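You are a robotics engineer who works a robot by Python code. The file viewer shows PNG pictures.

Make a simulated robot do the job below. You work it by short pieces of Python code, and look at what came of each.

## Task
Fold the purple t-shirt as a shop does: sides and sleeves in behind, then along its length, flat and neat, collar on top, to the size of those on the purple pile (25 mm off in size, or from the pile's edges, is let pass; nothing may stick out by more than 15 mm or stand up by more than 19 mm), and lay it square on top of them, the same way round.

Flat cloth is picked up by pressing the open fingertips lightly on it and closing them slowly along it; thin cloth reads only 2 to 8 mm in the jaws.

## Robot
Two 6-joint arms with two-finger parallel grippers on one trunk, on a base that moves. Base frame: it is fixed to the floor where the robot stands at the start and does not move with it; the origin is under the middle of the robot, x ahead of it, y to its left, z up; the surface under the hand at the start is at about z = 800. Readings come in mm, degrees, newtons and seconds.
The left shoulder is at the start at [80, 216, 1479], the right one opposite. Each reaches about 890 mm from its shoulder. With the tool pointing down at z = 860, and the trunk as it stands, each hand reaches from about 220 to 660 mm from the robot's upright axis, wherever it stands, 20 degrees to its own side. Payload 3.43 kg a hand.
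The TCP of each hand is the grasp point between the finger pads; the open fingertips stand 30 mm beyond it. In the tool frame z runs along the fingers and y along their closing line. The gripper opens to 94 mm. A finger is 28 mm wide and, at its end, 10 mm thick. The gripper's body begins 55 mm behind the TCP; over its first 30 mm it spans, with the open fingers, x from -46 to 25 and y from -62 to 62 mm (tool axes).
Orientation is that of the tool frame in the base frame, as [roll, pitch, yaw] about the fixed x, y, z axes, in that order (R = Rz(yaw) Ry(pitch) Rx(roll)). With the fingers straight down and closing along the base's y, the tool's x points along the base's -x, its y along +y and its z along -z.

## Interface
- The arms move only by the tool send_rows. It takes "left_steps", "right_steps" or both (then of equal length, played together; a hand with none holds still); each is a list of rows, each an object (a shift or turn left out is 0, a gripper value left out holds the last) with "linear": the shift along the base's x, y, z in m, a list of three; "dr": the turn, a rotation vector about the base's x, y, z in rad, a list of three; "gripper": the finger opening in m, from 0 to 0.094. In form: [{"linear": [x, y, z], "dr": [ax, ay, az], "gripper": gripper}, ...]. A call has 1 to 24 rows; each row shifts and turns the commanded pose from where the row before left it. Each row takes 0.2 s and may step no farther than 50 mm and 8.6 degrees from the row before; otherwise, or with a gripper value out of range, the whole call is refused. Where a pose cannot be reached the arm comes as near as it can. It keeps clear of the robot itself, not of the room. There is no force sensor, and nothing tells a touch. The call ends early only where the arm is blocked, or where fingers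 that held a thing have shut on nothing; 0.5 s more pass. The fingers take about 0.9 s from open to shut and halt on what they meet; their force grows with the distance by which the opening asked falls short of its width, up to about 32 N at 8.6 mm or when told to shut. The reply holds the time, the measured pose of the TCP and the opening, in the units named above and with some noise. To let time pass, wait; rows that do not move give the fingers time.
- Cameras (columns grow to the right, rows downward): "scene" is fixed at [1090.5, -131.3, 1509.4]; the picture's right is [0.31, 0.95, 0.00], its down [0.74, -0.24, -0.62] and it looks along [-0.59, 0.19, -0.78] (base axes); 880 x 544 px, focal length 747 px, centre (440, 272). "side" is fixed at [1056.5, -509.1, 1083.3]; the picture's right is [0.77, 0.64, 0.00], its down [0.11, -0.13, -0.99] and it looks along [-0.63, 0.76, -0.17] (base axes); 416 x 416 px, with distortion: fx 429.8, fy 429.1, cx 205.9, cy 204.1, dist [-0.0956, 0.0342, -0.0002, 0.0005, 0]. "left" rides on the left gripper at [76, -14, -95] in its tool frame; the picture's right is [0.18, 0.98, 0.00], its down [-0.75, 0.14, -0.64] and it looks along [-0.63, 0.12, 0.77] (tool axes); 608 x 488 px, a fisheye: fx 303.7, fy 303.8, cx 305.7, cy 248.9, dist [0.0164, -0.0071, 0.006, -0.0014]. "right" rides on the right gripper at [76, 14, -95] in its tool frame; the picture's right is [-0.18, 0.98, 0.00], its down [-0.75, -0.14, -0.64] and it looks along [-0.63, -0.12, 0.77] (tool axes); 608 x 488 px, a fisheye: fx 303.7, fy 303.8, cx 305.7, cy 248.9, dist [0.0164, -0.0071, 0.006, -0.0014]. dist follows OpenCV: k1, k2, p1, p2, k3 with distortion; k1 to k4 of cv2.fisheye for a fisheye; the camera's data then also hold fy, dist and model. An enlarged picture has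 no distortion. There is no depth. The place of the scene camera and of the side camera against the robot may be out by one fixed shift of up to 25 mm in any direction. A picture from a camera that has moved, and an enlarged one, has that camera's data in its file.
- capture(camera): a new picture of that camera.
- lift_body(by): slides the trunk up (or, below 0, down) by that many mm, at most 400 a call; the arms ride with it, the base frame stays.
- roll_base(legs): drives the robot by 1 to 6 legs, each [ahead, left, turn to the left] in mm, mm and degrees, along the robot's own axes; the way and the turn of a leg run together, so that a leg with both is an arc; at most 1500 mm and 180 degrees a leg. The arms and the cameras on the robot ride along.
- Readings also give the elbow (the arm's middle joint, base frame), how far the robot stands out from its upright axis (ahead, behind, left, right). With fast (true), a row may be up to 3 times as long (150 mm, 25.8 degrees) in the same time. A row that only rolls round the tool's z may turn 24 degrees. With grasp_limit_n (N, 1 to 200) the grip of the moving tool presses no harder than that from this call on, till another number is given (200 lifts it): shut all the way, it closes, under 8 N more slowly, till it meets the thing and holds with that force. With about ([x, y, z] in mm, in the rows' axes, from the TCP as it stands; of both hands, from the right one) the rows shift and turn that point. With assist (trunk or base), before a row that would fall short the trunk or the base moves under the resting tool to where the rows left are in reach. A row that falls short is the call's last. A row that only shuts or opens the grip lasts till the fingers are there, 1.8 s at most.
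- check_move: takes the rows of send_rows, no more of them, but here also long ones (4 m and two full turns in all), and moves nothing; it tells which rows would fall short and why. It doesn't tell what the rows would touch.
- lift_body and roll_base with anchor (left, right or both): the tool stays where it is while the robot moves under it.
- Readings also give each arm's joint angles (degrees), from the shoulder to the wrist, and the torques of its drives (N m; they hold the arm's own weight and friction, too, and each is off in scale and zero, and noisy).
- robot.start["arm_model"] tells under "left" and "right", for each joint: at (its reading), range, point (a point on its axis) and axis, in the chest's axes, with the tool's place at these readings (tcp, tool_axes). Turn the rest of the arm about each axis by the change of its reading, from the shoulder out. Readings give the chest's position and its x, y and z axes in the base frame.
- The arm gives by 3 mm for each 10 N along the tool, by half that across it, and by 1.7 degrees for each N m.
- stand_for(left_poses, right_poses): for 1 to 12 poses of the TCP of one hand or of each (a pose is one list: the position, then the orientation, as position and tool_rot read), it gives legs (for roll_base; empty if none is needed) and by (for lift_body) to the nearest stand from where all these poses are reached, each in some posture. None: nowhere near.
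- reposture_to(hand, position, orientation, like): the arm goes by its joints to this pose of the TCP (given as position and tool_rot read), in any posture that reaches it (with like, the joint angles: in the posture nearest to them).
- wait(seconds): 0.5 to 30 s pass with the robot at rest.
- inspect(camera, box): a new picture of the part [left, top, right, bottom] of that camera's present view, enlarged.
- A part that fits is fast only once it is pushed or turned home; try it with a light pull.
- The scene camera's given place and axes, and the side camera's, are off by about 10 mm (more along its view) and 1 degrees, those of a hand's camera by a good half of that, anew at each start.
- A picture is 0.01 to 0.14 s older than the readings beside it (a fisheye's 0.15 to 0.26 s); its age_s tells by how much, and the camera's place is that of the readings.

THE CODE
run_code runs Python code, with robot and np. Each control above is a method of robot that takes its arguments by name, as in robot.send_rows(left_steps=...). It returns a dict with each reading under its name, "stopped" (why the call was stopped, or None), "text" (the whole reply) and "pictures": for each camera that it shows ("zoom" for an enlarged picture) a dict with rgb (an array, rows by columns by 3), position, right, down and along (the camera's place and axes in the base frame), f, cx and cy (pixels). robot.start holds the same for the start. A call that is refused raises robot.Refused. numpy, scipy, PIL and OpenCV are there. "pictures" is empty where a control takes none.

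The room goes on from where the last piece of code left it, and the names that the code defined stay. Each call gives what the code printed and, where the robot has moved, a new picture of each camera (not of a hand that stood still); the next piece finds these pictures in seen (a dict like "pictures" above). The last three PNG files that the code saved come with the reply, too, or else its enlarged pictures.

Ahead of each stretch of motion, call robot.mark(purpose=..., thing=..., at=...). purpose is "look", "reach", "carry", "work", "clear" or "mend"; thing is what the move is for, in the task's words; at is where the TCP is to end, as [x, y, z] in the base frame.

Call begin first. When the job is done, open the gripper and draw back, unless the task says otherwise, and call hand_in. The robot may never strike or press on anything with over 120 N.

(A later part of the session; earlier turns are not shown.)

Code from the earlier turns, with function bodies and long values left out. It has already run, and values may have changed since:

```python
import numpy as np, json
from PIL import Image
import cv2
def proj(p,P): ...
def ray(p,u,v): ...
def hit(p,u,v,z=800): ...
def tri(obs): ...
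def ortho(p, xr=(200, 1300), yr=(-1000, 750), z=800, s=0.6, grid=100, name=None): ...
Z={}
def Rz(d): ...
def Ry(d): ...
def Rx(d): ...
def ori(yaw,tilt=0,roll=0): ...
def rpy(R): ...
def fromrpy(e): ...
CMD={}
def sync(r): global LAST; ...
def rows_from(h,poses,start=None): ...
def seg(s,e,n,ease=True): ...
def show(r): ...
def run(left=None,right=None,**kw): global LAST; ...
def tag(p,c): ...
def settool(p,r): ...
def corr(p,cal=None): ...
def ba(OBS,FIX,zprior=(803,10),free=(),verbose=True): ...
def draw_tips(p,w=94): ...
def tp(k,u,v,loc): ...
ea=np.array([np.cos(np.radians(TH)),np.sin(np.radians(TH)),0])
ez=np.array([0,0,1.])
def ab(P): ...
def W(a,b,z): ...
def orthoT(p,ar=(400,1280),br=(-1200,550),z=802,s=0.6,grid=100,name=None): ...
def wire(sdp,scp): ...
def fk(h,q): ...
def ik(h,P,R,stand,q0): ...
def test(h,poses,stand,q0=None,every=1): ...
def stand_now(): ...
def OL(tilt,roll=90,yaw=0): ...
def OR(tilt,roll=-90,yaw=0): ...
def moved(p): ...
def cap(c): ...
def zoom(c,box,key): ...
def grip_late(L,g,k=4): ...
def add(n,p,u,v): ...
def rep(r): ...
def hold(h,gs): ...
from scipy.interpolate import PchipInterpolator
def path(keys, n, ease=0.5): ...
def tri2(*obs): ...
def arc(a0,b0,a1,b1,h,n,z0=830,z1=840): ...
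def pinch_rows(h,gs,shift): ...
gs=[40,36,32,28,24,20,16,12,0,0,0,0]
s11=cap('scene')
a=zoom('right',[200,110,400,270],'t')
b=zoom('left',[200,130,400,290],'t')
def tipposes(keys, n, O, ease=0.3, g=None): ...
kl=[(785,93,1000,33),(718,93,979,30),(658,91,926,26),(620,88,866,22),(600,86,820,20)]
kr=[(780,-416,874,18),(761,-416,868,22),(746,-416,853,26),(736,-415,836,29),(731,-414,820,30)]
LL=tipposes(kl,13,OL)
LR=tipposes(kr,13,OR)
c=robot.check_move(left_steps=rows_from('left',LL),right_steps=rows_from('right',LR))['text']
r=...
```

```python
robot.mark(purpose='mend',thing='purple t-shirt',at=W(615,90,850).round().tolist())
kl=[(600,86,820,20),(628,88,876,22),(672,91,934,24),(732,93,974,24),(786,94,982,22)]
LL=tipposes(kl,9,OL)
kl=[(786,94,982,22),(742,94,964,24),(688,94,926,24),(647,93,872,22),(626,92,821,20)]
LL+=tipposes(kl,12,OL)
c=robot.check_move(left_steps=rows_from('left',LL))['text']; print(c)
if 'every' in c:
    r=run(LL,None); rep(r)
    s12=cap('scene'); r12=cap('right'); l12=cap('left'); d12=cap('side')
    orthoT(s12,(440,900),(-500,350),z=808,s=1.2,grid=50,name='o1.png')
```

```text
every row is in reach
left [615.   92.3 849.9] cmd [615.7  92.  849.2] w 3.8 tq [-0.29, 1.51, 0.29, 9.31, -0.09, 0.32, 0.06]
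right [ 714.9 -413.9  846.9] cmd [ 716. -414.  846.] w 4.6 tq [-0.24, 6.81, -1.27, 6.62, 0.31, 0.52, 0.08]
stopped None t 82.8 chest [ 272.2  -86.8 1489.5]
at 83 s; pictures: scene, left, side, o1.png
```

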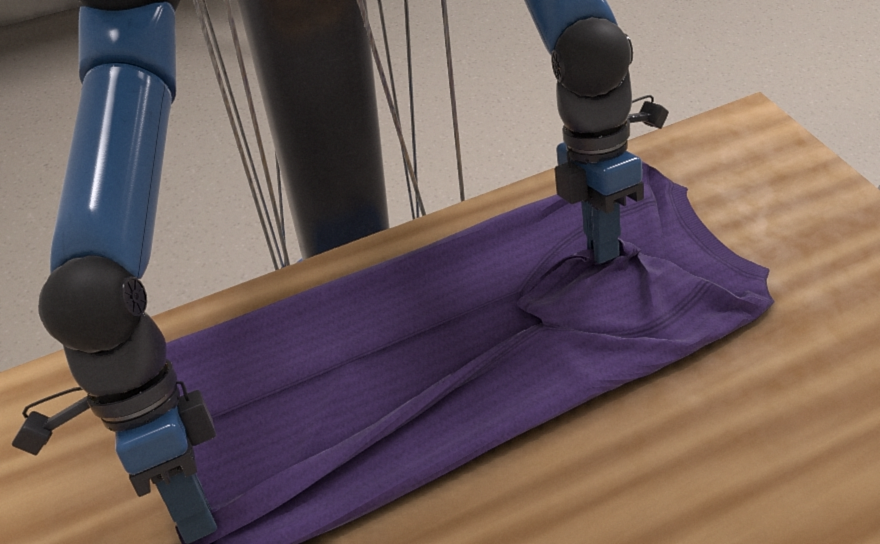

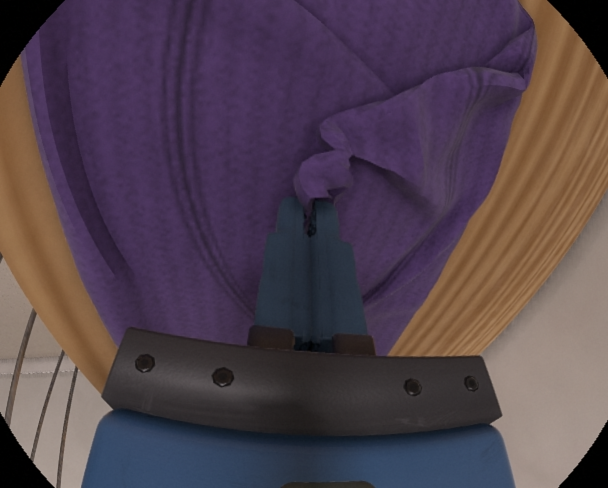

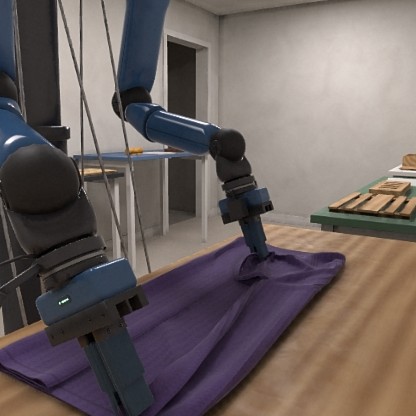

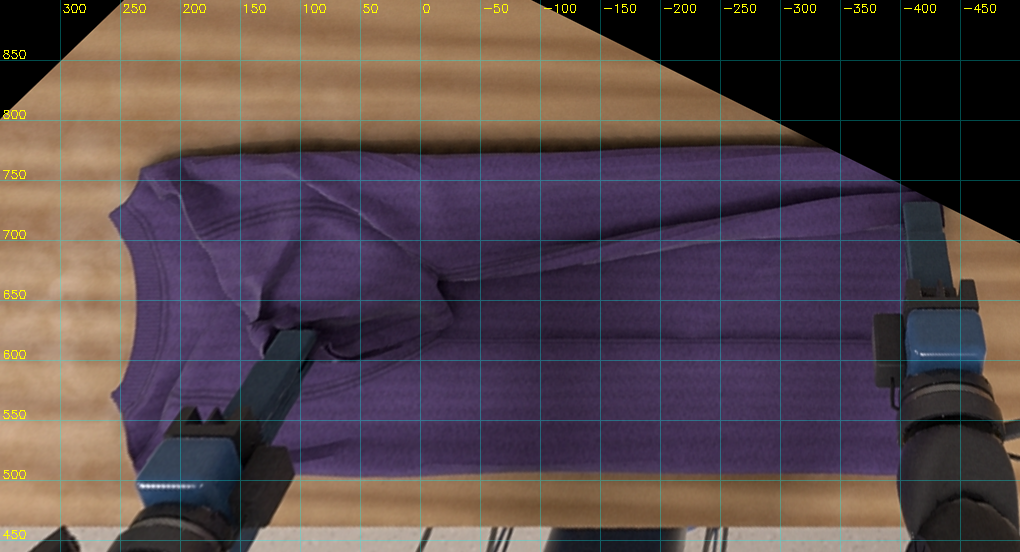

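```python
robot.mark(purpose='work',thing='purple t-shirt',at=W(590,92,855).round().tolist())
def open_rows(h,gs,keep=1,dz=0,extra=(0,0,0)):
    # open so that the finger on side keep (+1: far, -1: near) stays put
    p,R,g0=CMD[h]; y=R[:,1]*np.sign(R[:,1]@ea); yh=y.copy(); yh[2]=0; n=len(gs)
    return [(p-keep*yh*(g-4)/2+ez*(abs(y[2])*(g-4)/2)+(ez*dz+np.asarray(extra))*(i+1)/n,R,g) for i,g in enumerate(gs)]
LL=open_rows('left',[14,24,34,40],dz=-3); LR=open_rows('right',[14,24,34,40],dz=-2)
print(robot.check_move(left_steps=rows_from('left',LL),right_steps=rows_from('right',LR))['text'])
r=run(LL,LR); rep(r)
a=zoom('right',[200,110,400,270],'t'); b=zoom('left',[200,90,420,290],'t')
Image.fromarray(np.hstack([b['rgb'],a['rgb']])).save('a.png')
```

```text
every row is in reach
left [598.8  92.2 853.1] cmd [598.8  92.  852.3] w 40.3 tq [-0.89, 1.96, 0.59, 9.66, -0.16, 0.34, 0.12]
right [ 699.9 -413.5  854.1] cmd [ 700.4 -414.   853. ] w 39.9 tq [-0.27, 5.4, -1.29, 6.85, 0.29, 0.37, 0.11]
stopped None t 84.0 chest [ 272.2  -86.7 1489.5]
at 84 s; pictures: scene, right, left, side, a.png
```

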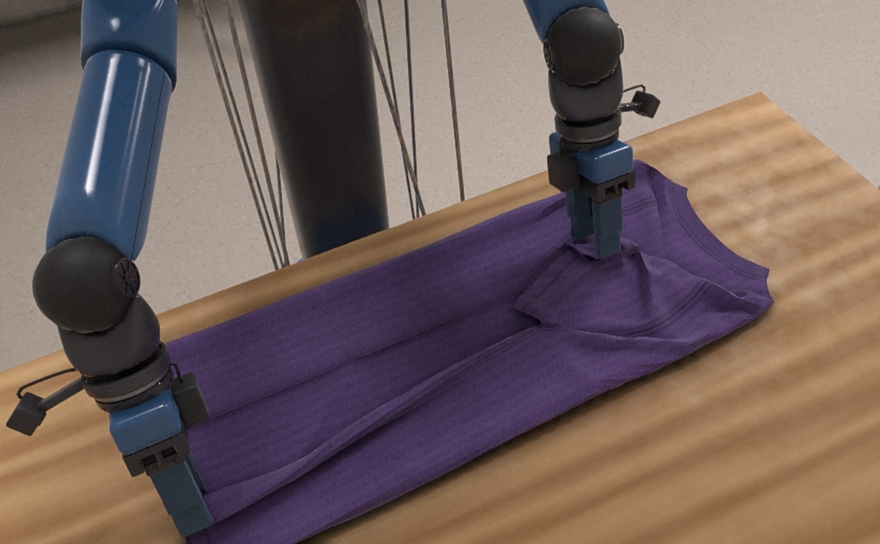

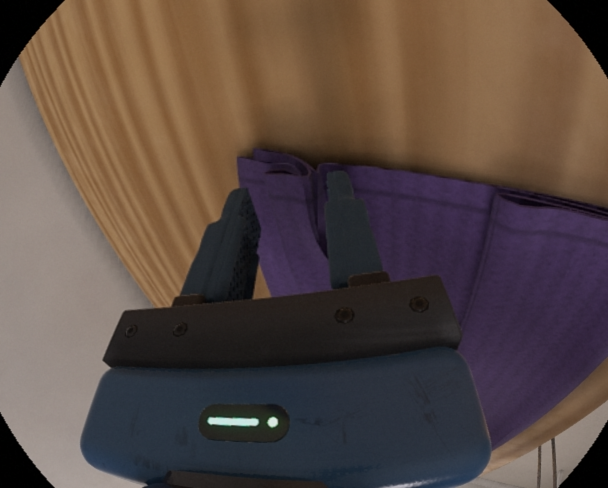

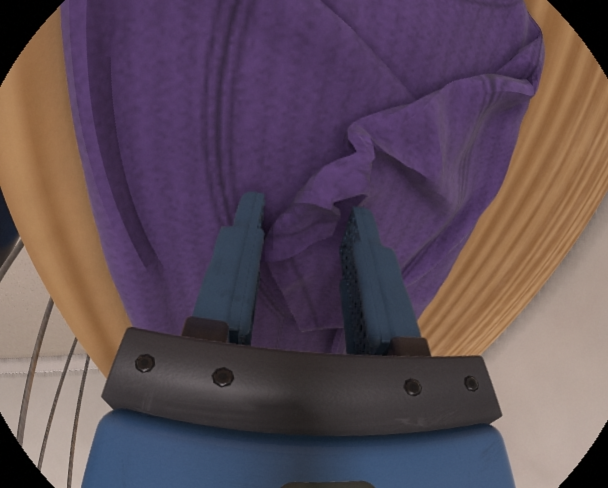

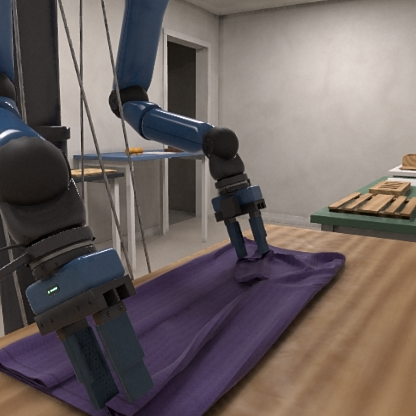

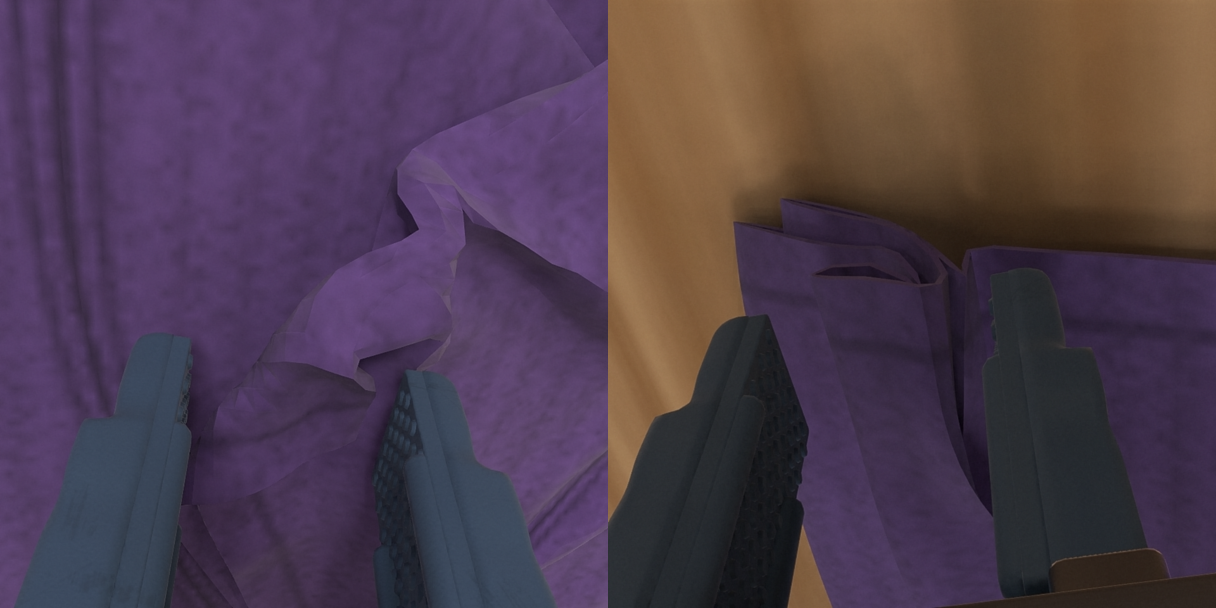

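```python
s13=cap('scene'); r13=cap('right'); l13=cap('left'); d13=cap('side')
a=zoom('side',[200,220,320,320],'sa'); b=zoom('side',[70,320,230,416],'sb')
Image.fromarray(np.hstack([cv2.resize(a['rgb'],(624,624)),cv2.resize(b['rgb'],(624,624))])).save('a.png')
c=zoom('scene',[490,220,780,400],'sc'); Image.fromarray(c['rgb']).save('b.png')
Image.fromarray(np.hstack([orthoT(r13,(600,820),(-460,-260),z=810,s=3,grid=25),orthoT(l13,(560,780),(0,240),z=814,s=3,grid=25)])).save('c.png')
```

```text
at 84 s; pictures: a.png, b.png, c.png
```

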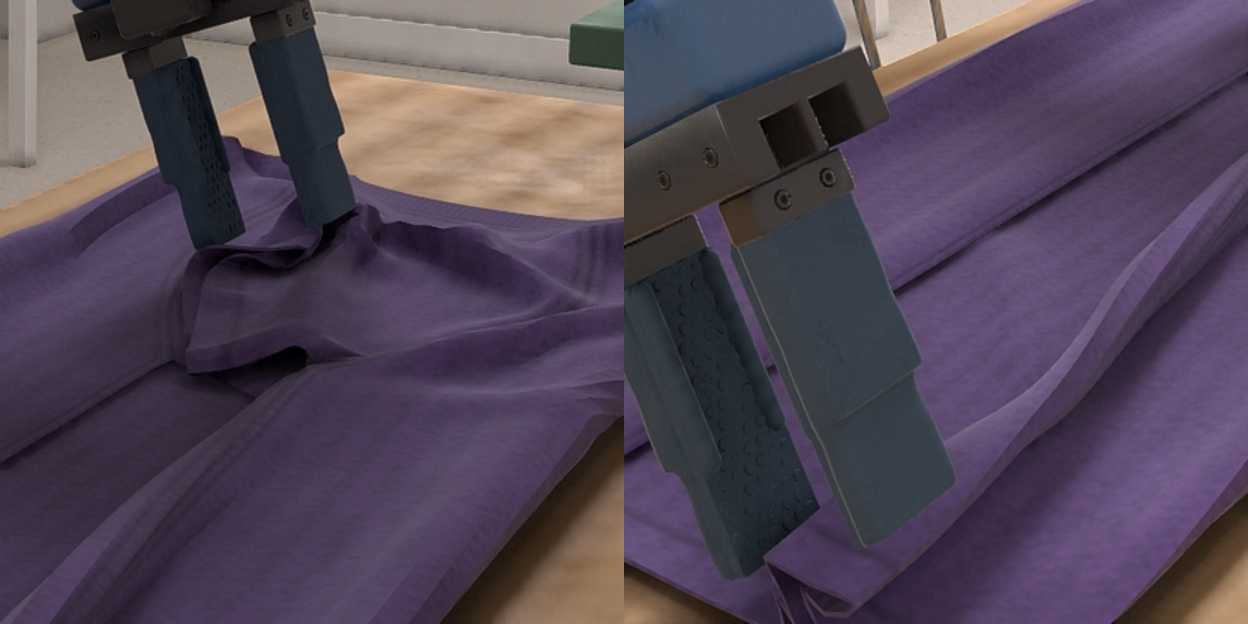

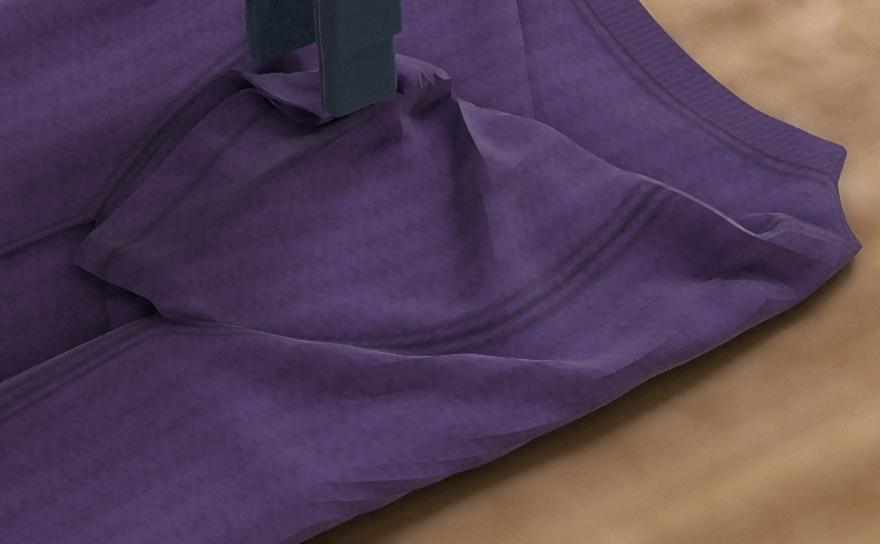

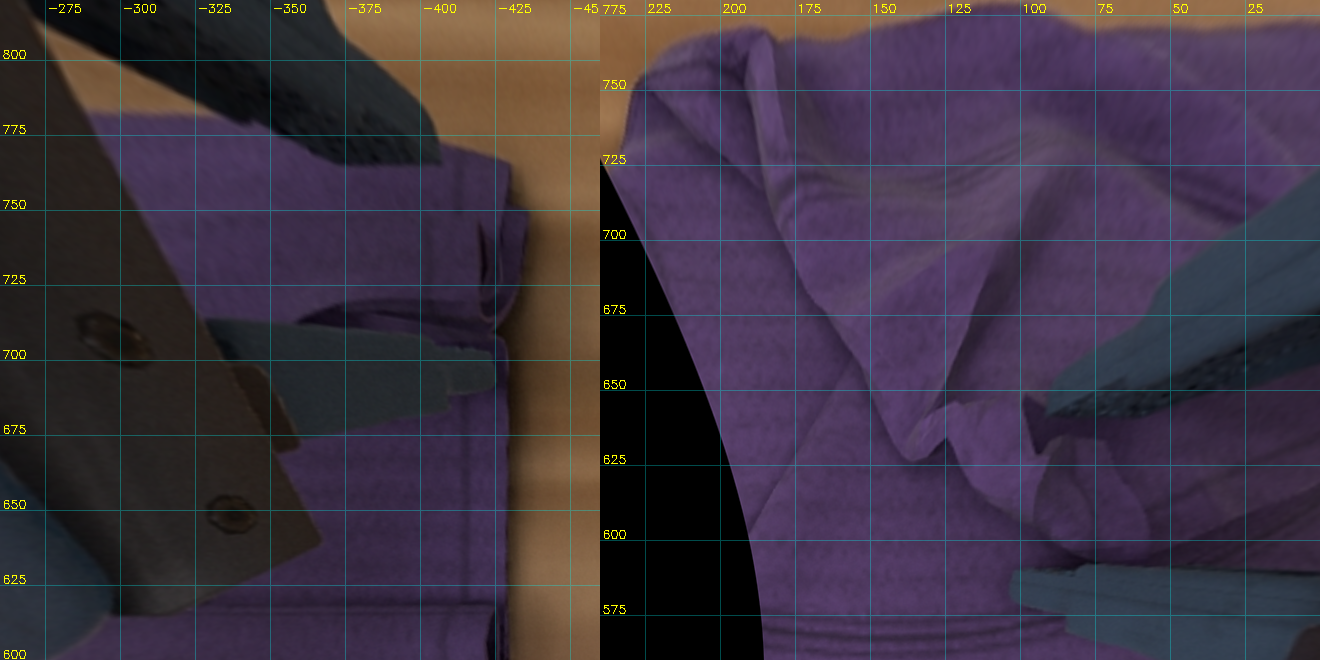

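```python
a=zoom('left',[240,110,400,270],'la'); b=zoom('scene',[560,220,670,290],'sc'); c=zoom('side',[228,238,292,292],'sa')
Image.fromarray(np.hstack([a['rgb'],cv2.resize(c['rgb'],(608,608),interpolation=cv2.INTER_CUBIC)])).save('a.png'); Image.fromarray(b['rgb']).save('b.png')
e=zoom('right',[225,130,345,230],'ra'); f=zoom('side',[90,366,150,416],'sb')
Image.fromarray(np.hstack([e['rgb'],cv2.resize(f['rgb'],(608,608),interpolation=cv2.INTER_CUBIC)])).save('c.png')
```

```text
at 84 s; pictures: a.png, b.png, c.png
```

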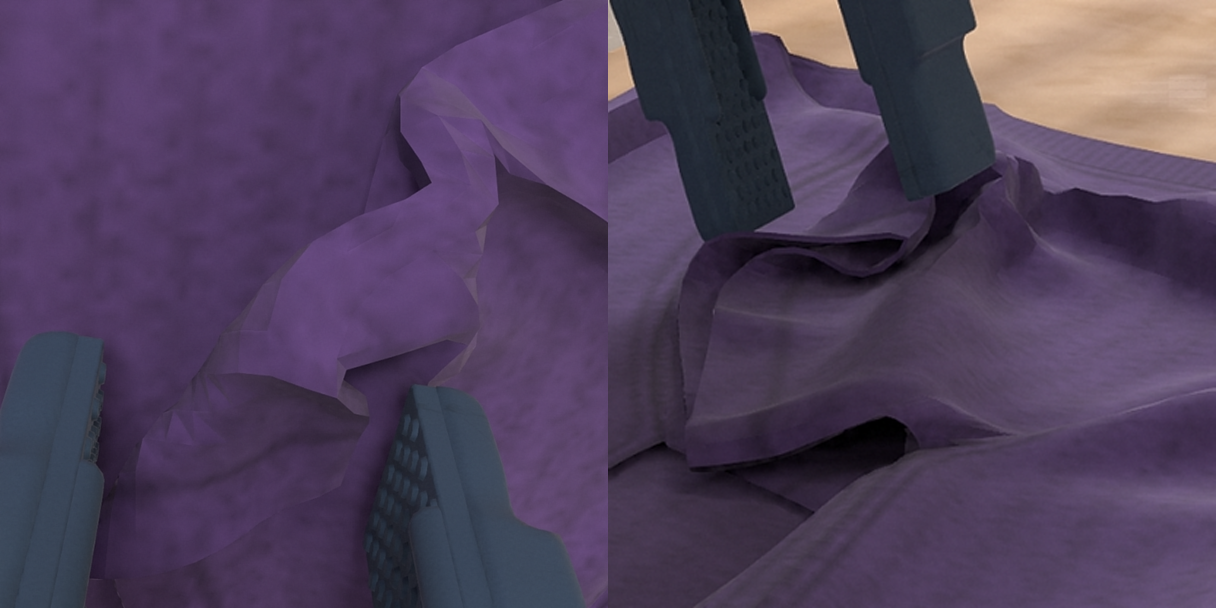

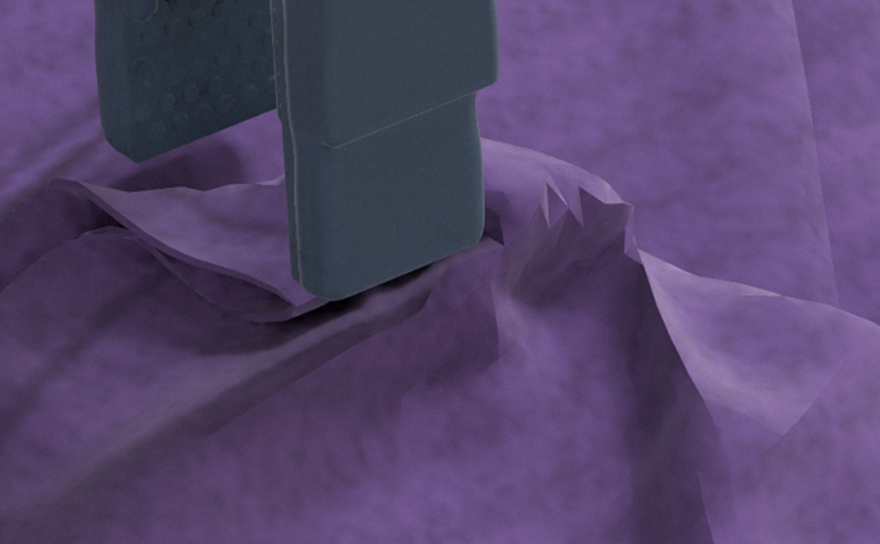

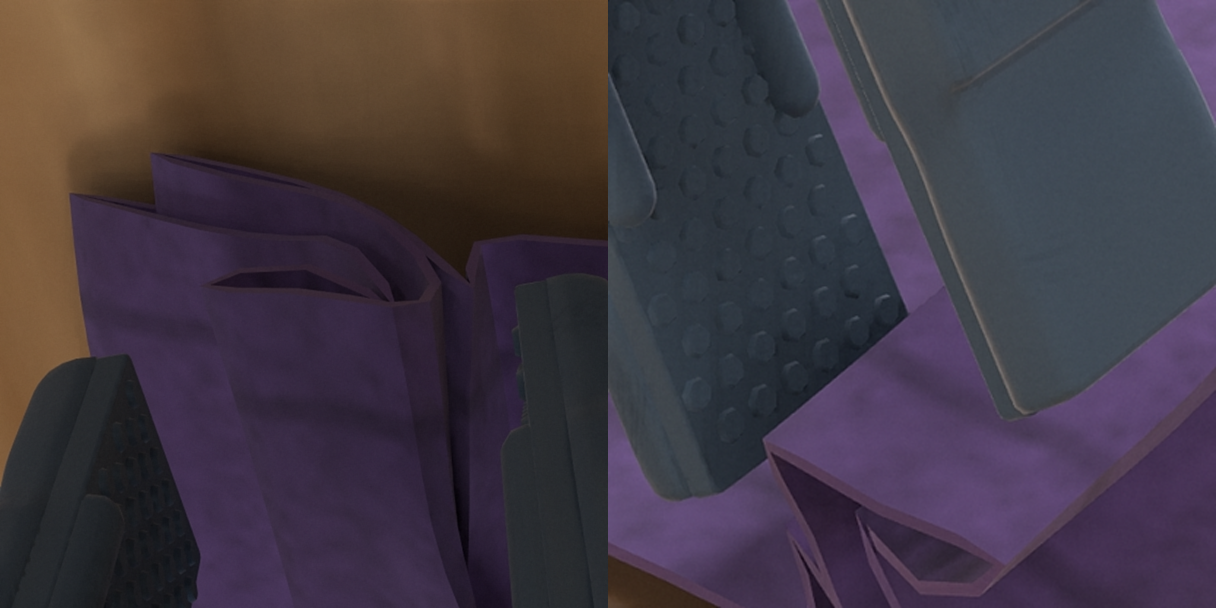

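```python
def finger_pose(a,b,z,R,g,sidevec):
    # TCP pose that puts the pad corner of the finger lying toward sidevec at (a,b,z)
    y=R[:,1]*np.sign(R[:,1]@sidevec)
    return (W(a,b,z)-30*R[:,2]-y*g/2,R,g)
k=[(636,95,840,13,46),(650,98,845,5,54),(665,101,843,-3,62),(677,103,834,-10,70),(678,103,823,-14,70),(670,102,817,-14,70),(655,100,816,-14,70),(640,98,816,-14,70),(625,96,816,-14,70),(612,94,816,-14,70)]
LL=[finger_pose(a,b,z,OL(t),g,ea) for a,b,z,t,g in k]
c=robot.check_move(left_steps=rows_from('left',LL))['text']; print(c)
if 'every' in c:
    robot.mark(purpose='work',thing='purple t-shirt',at=LL[-1][0].round().tolist())
    r=run(LL,None); rep(r)
    a=zoom('left',[240,110,480,330],'la'); c=zoom('side',[200,220,320,320],'sa')
    Image.fromarray(np.hstack([a['rgb'],cv2.resize(c['rgb'],(608,608),interpolation=cv2.INTER_CUBIC)])).save('a.png')
```

```text
every row is in reach
left [584.3  94.2 854.7] cmd [585.3  94.  853.6] w 69.9 tq [-2.13, 6.78, 0.64, 8.9, -0.05, -0.25, 0.22]
right [ 699.6 -413.6  854.2] cmd [ 700.4 -414.   853. ] w 39.9 tq [-0.42, 5.76, -1.2, 6.82, 0.35, 0.46, 0.06]
stopped None t 86.5 chest [ 271.5  -86.7 1489.5]
at 87 s; pictures: scene, left, side, a.png
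```

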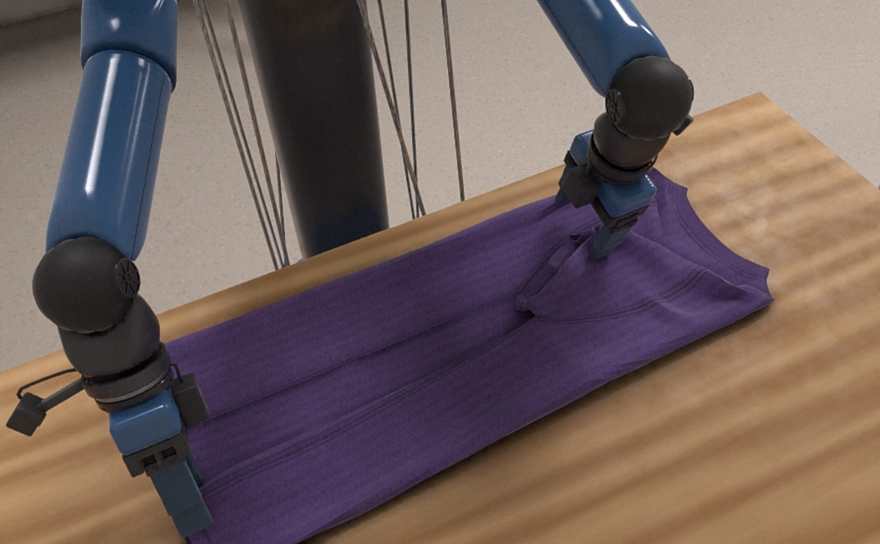

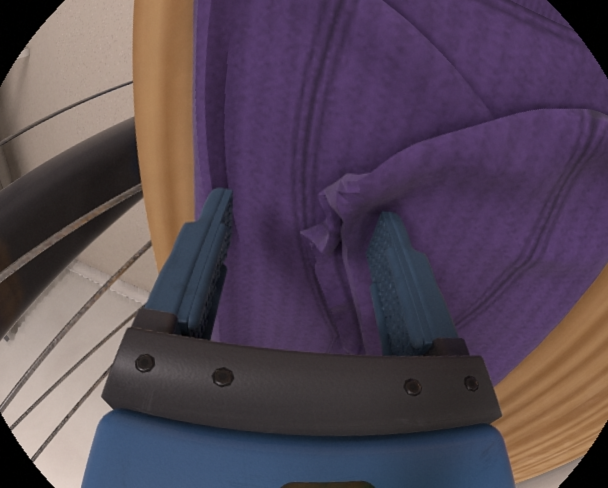

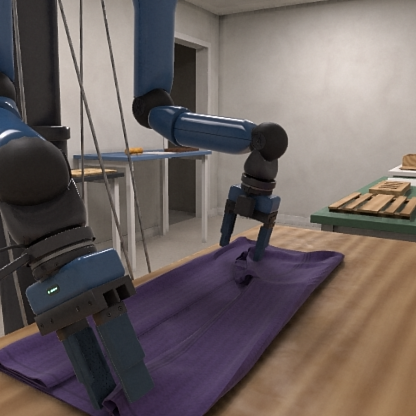

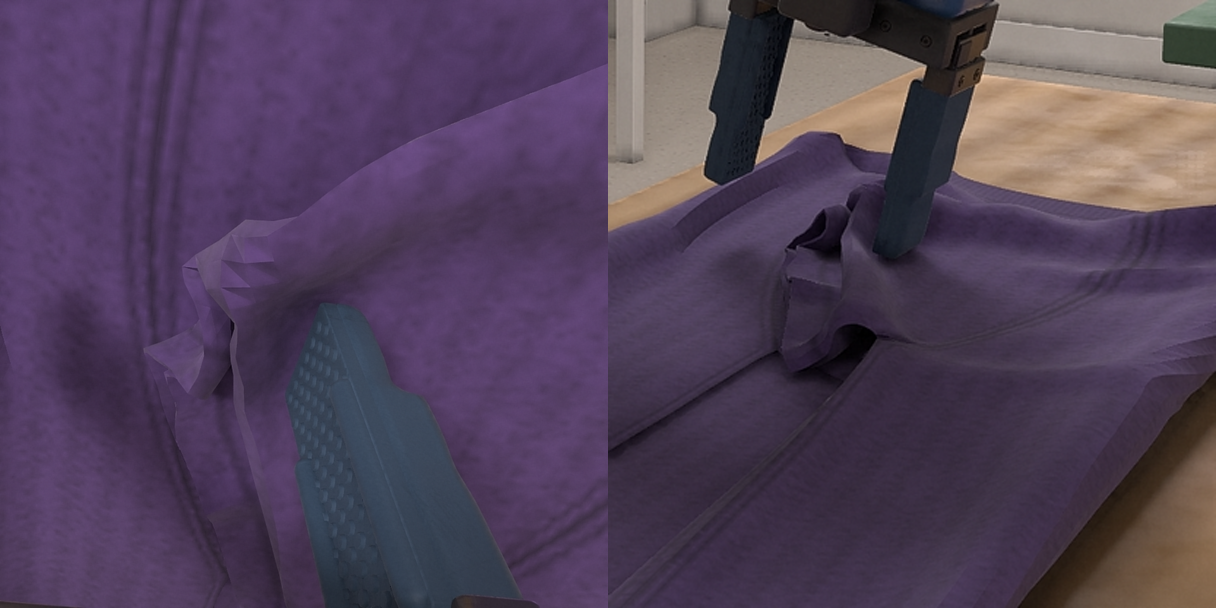

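```python
s14=cap('scene'); l14=cap('left'); d14=cap('side')
orthoT(s14,(440,900),(-500,350),z=808,s=1.2,grid=50,name='o1.png')
b=zoom('scene',[505,205,655,325],'sc'); Image.fromarray(b['rgb']).save('b.png')
a=zoom('left',[280,150,420,330],'la'); c=zoom('side',[222,238,282,296],'sa')
Image.fromarray(np.hstack([a['rgb'],cv2.resize(c['rgb'],(608,608),interpolation=cv2.INTER_CUBIC)])).save('a.png')
```

```text
at 87 s; pictures: o1.png, b.png, a.png
```

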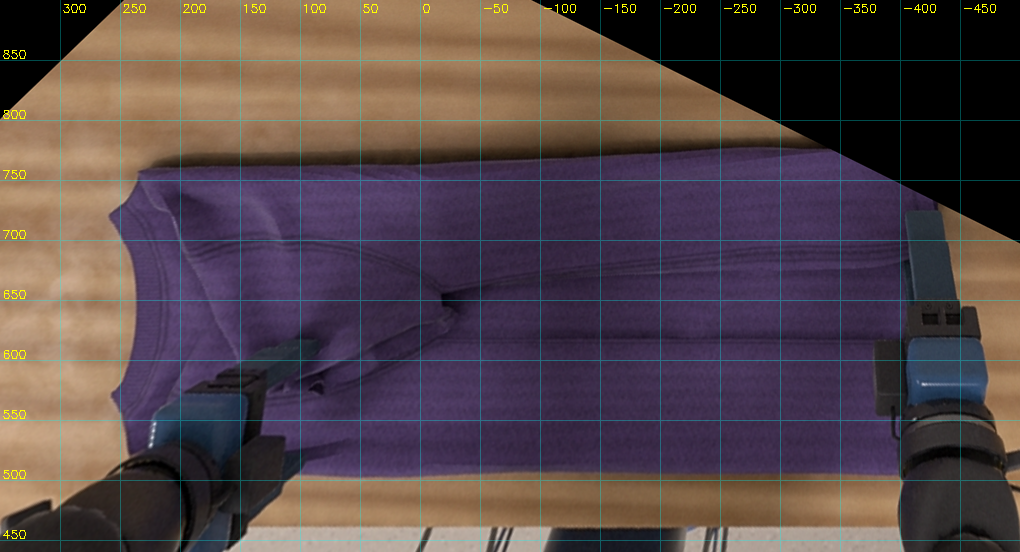

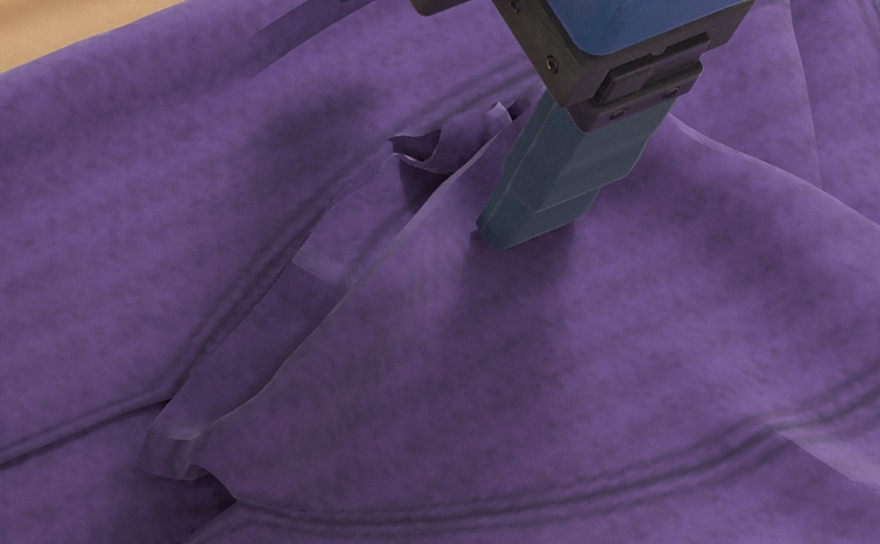

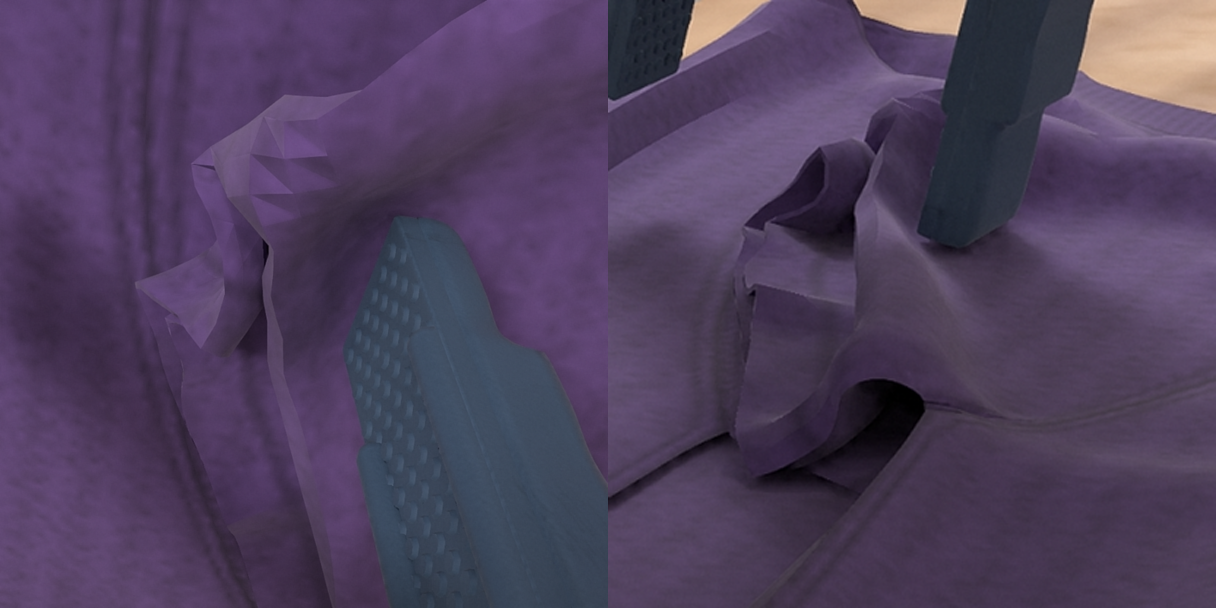

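```python
r14=cap('right')
e=zoom('right',[215,120,375,280],'ra'); f=zoom('side',[80,346,170,416],'sb')
Image.fromarray(np.hstack([e['rgb'],cv2.resize(f['rgb'],(608,608),interpolation=cv2.INTER_CUBIC)])).save('a.png')
k=416/608
print('sleeve ridge top',tri2((Z['la'],268,250),(Z['sc'],445,180),(Z['sa'],(862-608)*k,200*k)))
print('tip',tri2((Z['la'],135,285),(Z['sc'],390,138),(Z['sa'],(742-608)*k,228*k)))
print('underarm',tri2((Z['sc'],140,465),(Z['sa'],(755-608)*k,478*k)))
print('armpit',tri2((Z['sc'],236,500),(Z['sa'],(925-608)*k,402*k)))
print(Z['sa']['rgb'].shape)
```

```text
sleeve ridge top (array([594.6,  88.1, 813.7]), [3.6, 5.0, 4.2])
tip (array([574.4,  77.5, 812. ]), [0.6, 0.9, 0.8])
underarm (array([633.8, -30.8, 804.2]), [0.5, 0.5])
armpit (array([662.8, -22.1, 820.9]), [0.2, 0.1])
(416, 416, 3)
at 87 s; pictures: a.png
```

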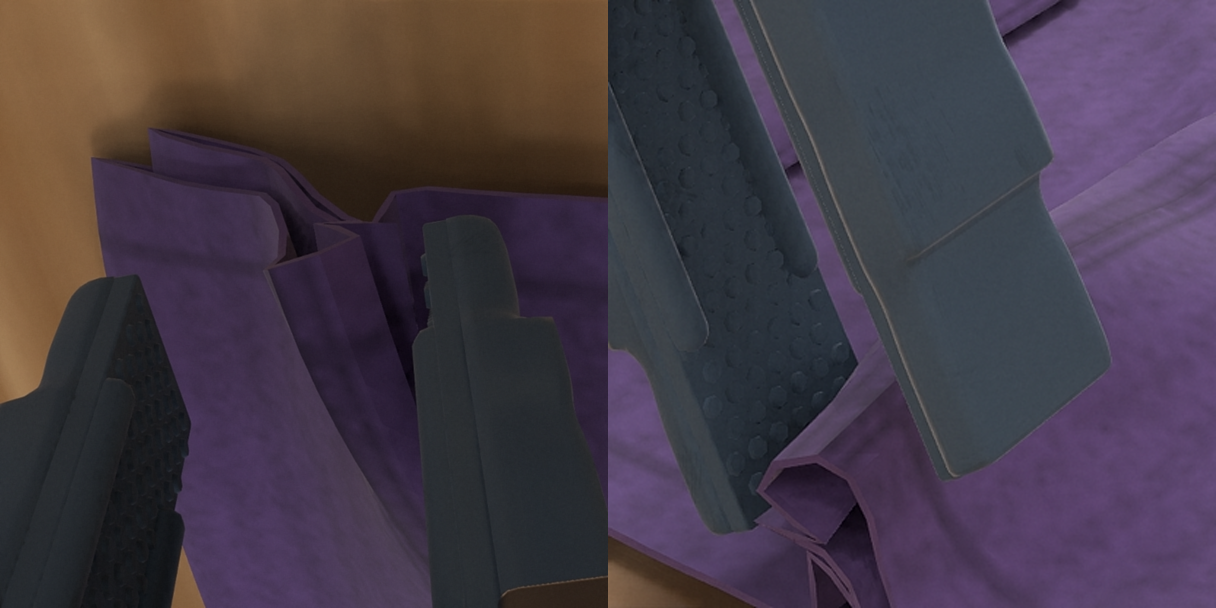

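```python
k=416/608
for pr,ps in[((270,270),(820,456)),((270,270),(776,462)),((357,237),(757,490)),((357,237),(776,462)),((315,224),(808,545)),((283,250),(858,502))]:
    print(pr,ps,tri2((Z['ra'],*pr),(Z['sb'],(ps[0]-608)*k,ps[1]*k)))
robot.mark(purpose='mend',thing='purple t-shirt',at=W(568,80,843).round().tolist())
p0=CMD['left']
mid=(p0[0]+W(-2,0,28),OL(-10,roll=82),66)
LL=seg(p0,mid,2,ease=False)+seg(mid,(W(565,80,876),OL(0,roll=0),44),11)
c=robot.check_move(left_steps=rows_from('left',LL))['text']; print(c)
if 'every' in c:
    r=run(LL,None); rep(r)
    l15=cap('left')
    a=zoom('left',[220,90,400,270],'la2'); c=zoom('side',[215,236,275,294],'sa2'); b=zoom('scene',[530,205,650,285],'sc2')
    Image.fromarray(np.hstack([a['rgb'],cv2.resize(c['rgb'],(608,608),interpolation=cv2.INTER_CUBIC)])).save('a.png'); Image.fromarray(b['rgb']).save('b.png')
```

```text
(270, 270) (820, 456) (array([ 714.1, -426.4,  833.4]), [0.7, 0.7])
(270, 270) (776, 462) (array([ 711.1, -430. ,  835.5]), [1.2, 1.2])
(357, 237) (757, 490) (array([ 703.9, -428.6,  825.9]), [0.5, 0.5])
(357, 237) (776, 462) (array([ 704.2, -427.1,  827.4]), [2.6, 2.6])
(315, 224) (808, 545) (array([ 713.5, -428. ,  821.4]), [0.1, 0.1])
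(283, 250) (858, 502) (array([ 717.9, -424.1,  825.6]), [1.4, 1.4])
every row is in reach
Traceback (most recent call last):
  File "code47", line 11, in <module>
    r=run(LL,None); rep(r)
  File "code6", line 9, in run
    r=robot.send_rows(**a,**kw)
Refused: row 7 steps farther than a row can; nothing moved
at 87 s; pictures: scene, side
```

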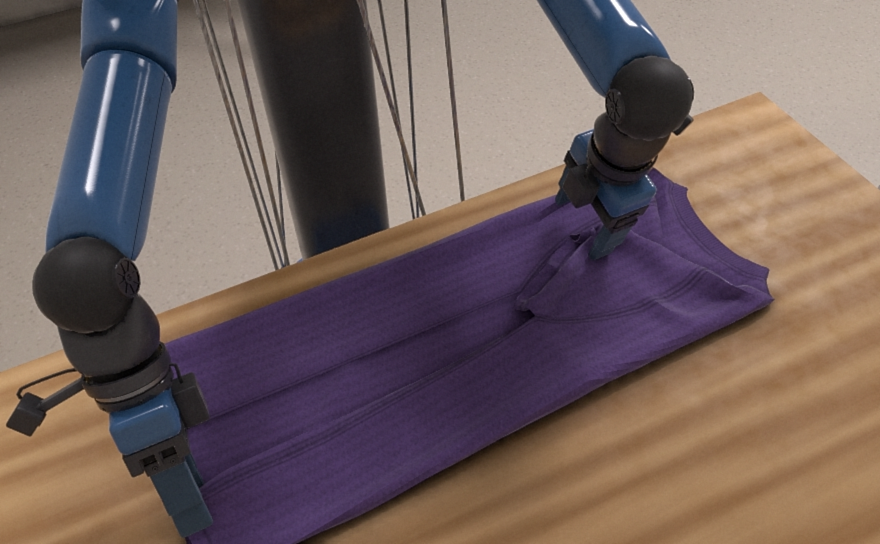

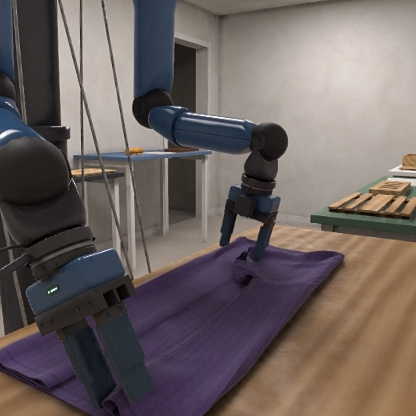

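```python
def maxstep(h,L):
    R=rows_from(h,L); return round(max(np.linalg.norm(x['linear']) for x in R)*1000,1),round(max(np.degrees(np.linalg.norm(x['dr'])) for x in R),1)
LL=seg(p0,mid,2,ease=False)+seg(mid,(W(565,80,876),OL(0,roll=0),44),11,ease=False)
print(maxstep('left',LL))
r=run(LL,None); rep(r)
l15=cap('left')
a=zoom('left',[220,90,400,270],'la2'); c=zoom('side',[215,236,275,294],'sa2'); b=zoom('scene',[530,205,650,285],'sc2')
Image.fromarray(np.hstack([a['rgb'],cv2.resize(c['rgb'],(608,608),interpolation=cv2.INTER_CUBIC)])).save('a.png'); Image.fromarray(b['rgb']).save('b.png')
```

```text
(np.float64(14.0), np.float64(7.5))
left [565.4  79.7 876.9] cmd [565.  80. 876.] w 42.9 tq [-1.56, 2.88, 0.27, 9.23, -0.1, -0.04, 0.14]
right [ 699.9 -413.6  854. ] cmd [ 700.4 -414.   853. ] w 39.9 tq [-0.38, 5.93, -1.25, 6.67, 0.36, 0.47, 0.06]
stopped None t 90.1 chest [ 272.2  -86.8 1489.5]
at 90 s; pictures: scene, left, side, a.png, b.png
```

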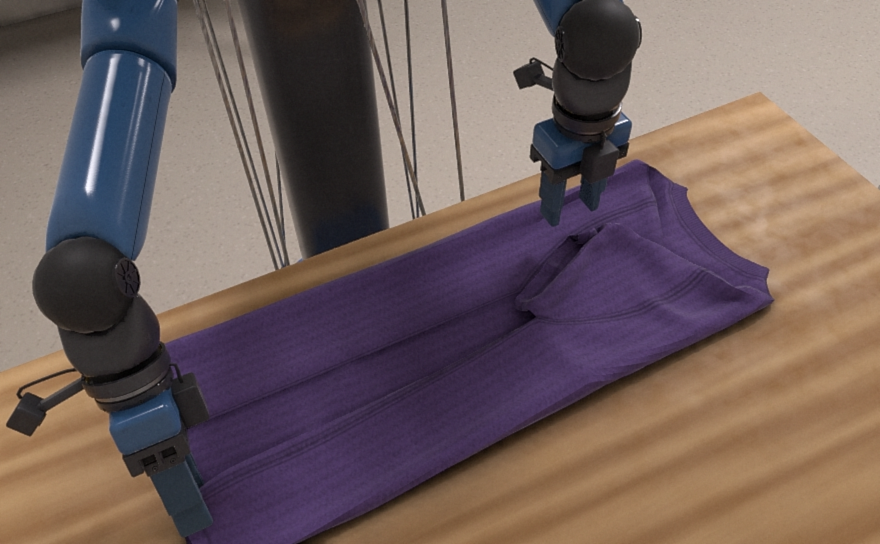

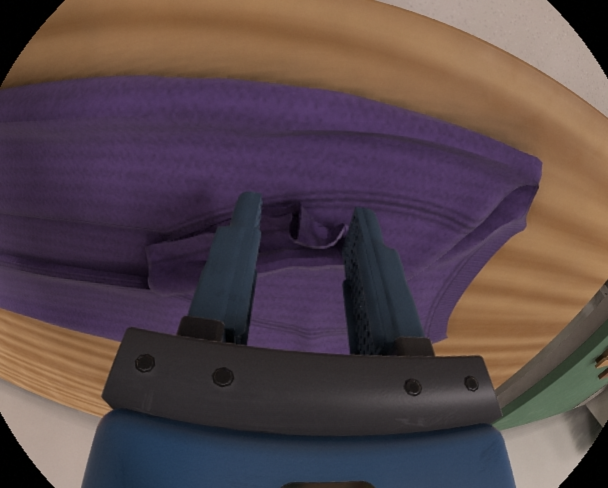

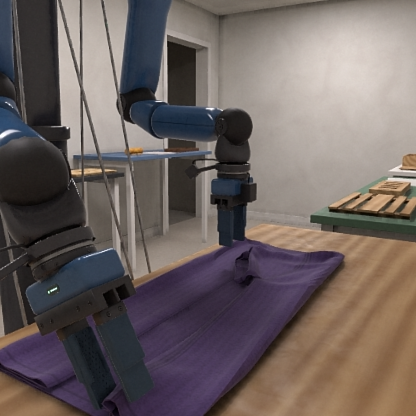

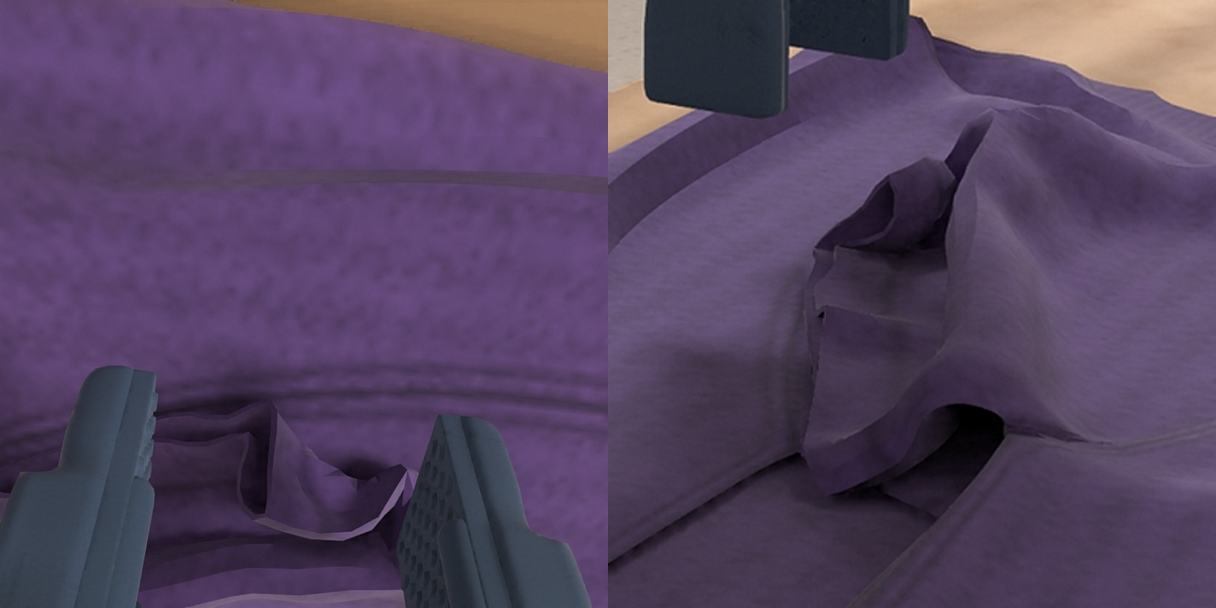

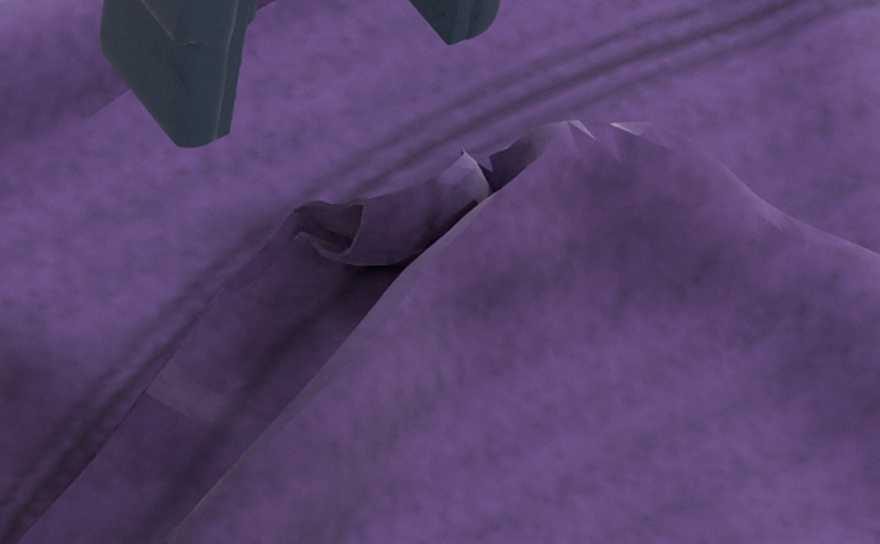

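```python
k=416/608
def S(u,v): return (Z['sa2'],(u-608)*k,v*k)
print('corner',tri2((Z['la2'],258,517),(Z['sc2'],362,206),S(890,180)))
print('front',tri2((Z['la2'],275,402),(Z['sc2'],297,208),S(815,250)))
print('wall end',tri2((Z['la2'],405,468),(Z['sc2'],463,152),S(925,160)))
print('inner',tri2((Z['la2'],248,435),(Z['sc2'],297,235),S(832,252)))
print('ridge top',tri2((Z['sc2'],575,122),S(992,110)))
```

```text
corner (array([590.9,  79. , 828.5]), [0.6, 0.1, 0.6])
front (array([574.3,  79.1, 811.2]), [1.3, 0.4, 1.0])
wall end (array([582.3, 107.4, 821.7]), [1.9, 1.6, 2.6])
inner (array([581.1,  74.5, 813.4]), [1.7, 0.4, 1.5])
ridge top (array([593.5, 120.2, 832.9]), [0.7, 0.7])
at 90 s; pictures: none, as the robot has not moved
```

```python
Rl=OL(0,roll=0); Rr=OR(30)
def tipc(a,b,z,R,g): return (W(a,b,z)-30*R[:,2],R,g)
LL=[tipc(570,84,838,Rl,44),tipc(575,87,826,Rl,44),tipc(577,88,817,Rl,44),tipc(577,88,814,Rl,44)]
LL+=[tipc(577,88-i*0.8,814,Rl,g) for i,g in enumerate([36,28,20,12,0,0],1)]
nr=lambda a,z,g: finger_pose(a,-413,z,Rr,g,-ea)
LR=[nr(697.5,819,40)]*4+[nr(700,819,33),nr(702,819,26),nr(704,819,19),nr(706,819,12),tipc(709,-413,820,Rr,0),tipc(709,-413,820,Rr,0)]
print(ab(LR[0][0]),ab(CMD['right'][0]))
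r=run(LL,LR); rep(r)
a=zoom('left',[220,130,400,290],'la2'); e=zoom('right',[215,120,375,280],'ra')
Image.fromarray(np.hstack([a['rgb'],e['rgb']])).save('a.png')
c=zoom('side',[215,236,275,294],'sa2'); f=zoom('side',[80,346,170,416],'sb'); Image.fromarray(np.hstack([c['rgb'],f['rgb']])).save('b.png')
```

```text
[ 699.82050808 -413.          854.98076211] [ 700.41154273 -414.          852.98076211]
left [577.1  82.6 844.9] cmd [577.   83.2 844. ] w 4.6 tq [-1.93, 3.89, 0.27, 8.67, -0.17, -0.1, 0.14]
right [ 693.9 -412.7  847. ] cmd [ 694. -413.  846.] w 3.8 tq [-0.56, 5.53, -1.25, 6.8, 0.3, 0.42, 0.11]
stopped None t 92.4 chest [ 272.2  -86.8 1489.5]
at 93 s; pictures: scene, right, left, side, a.png, b.png
```

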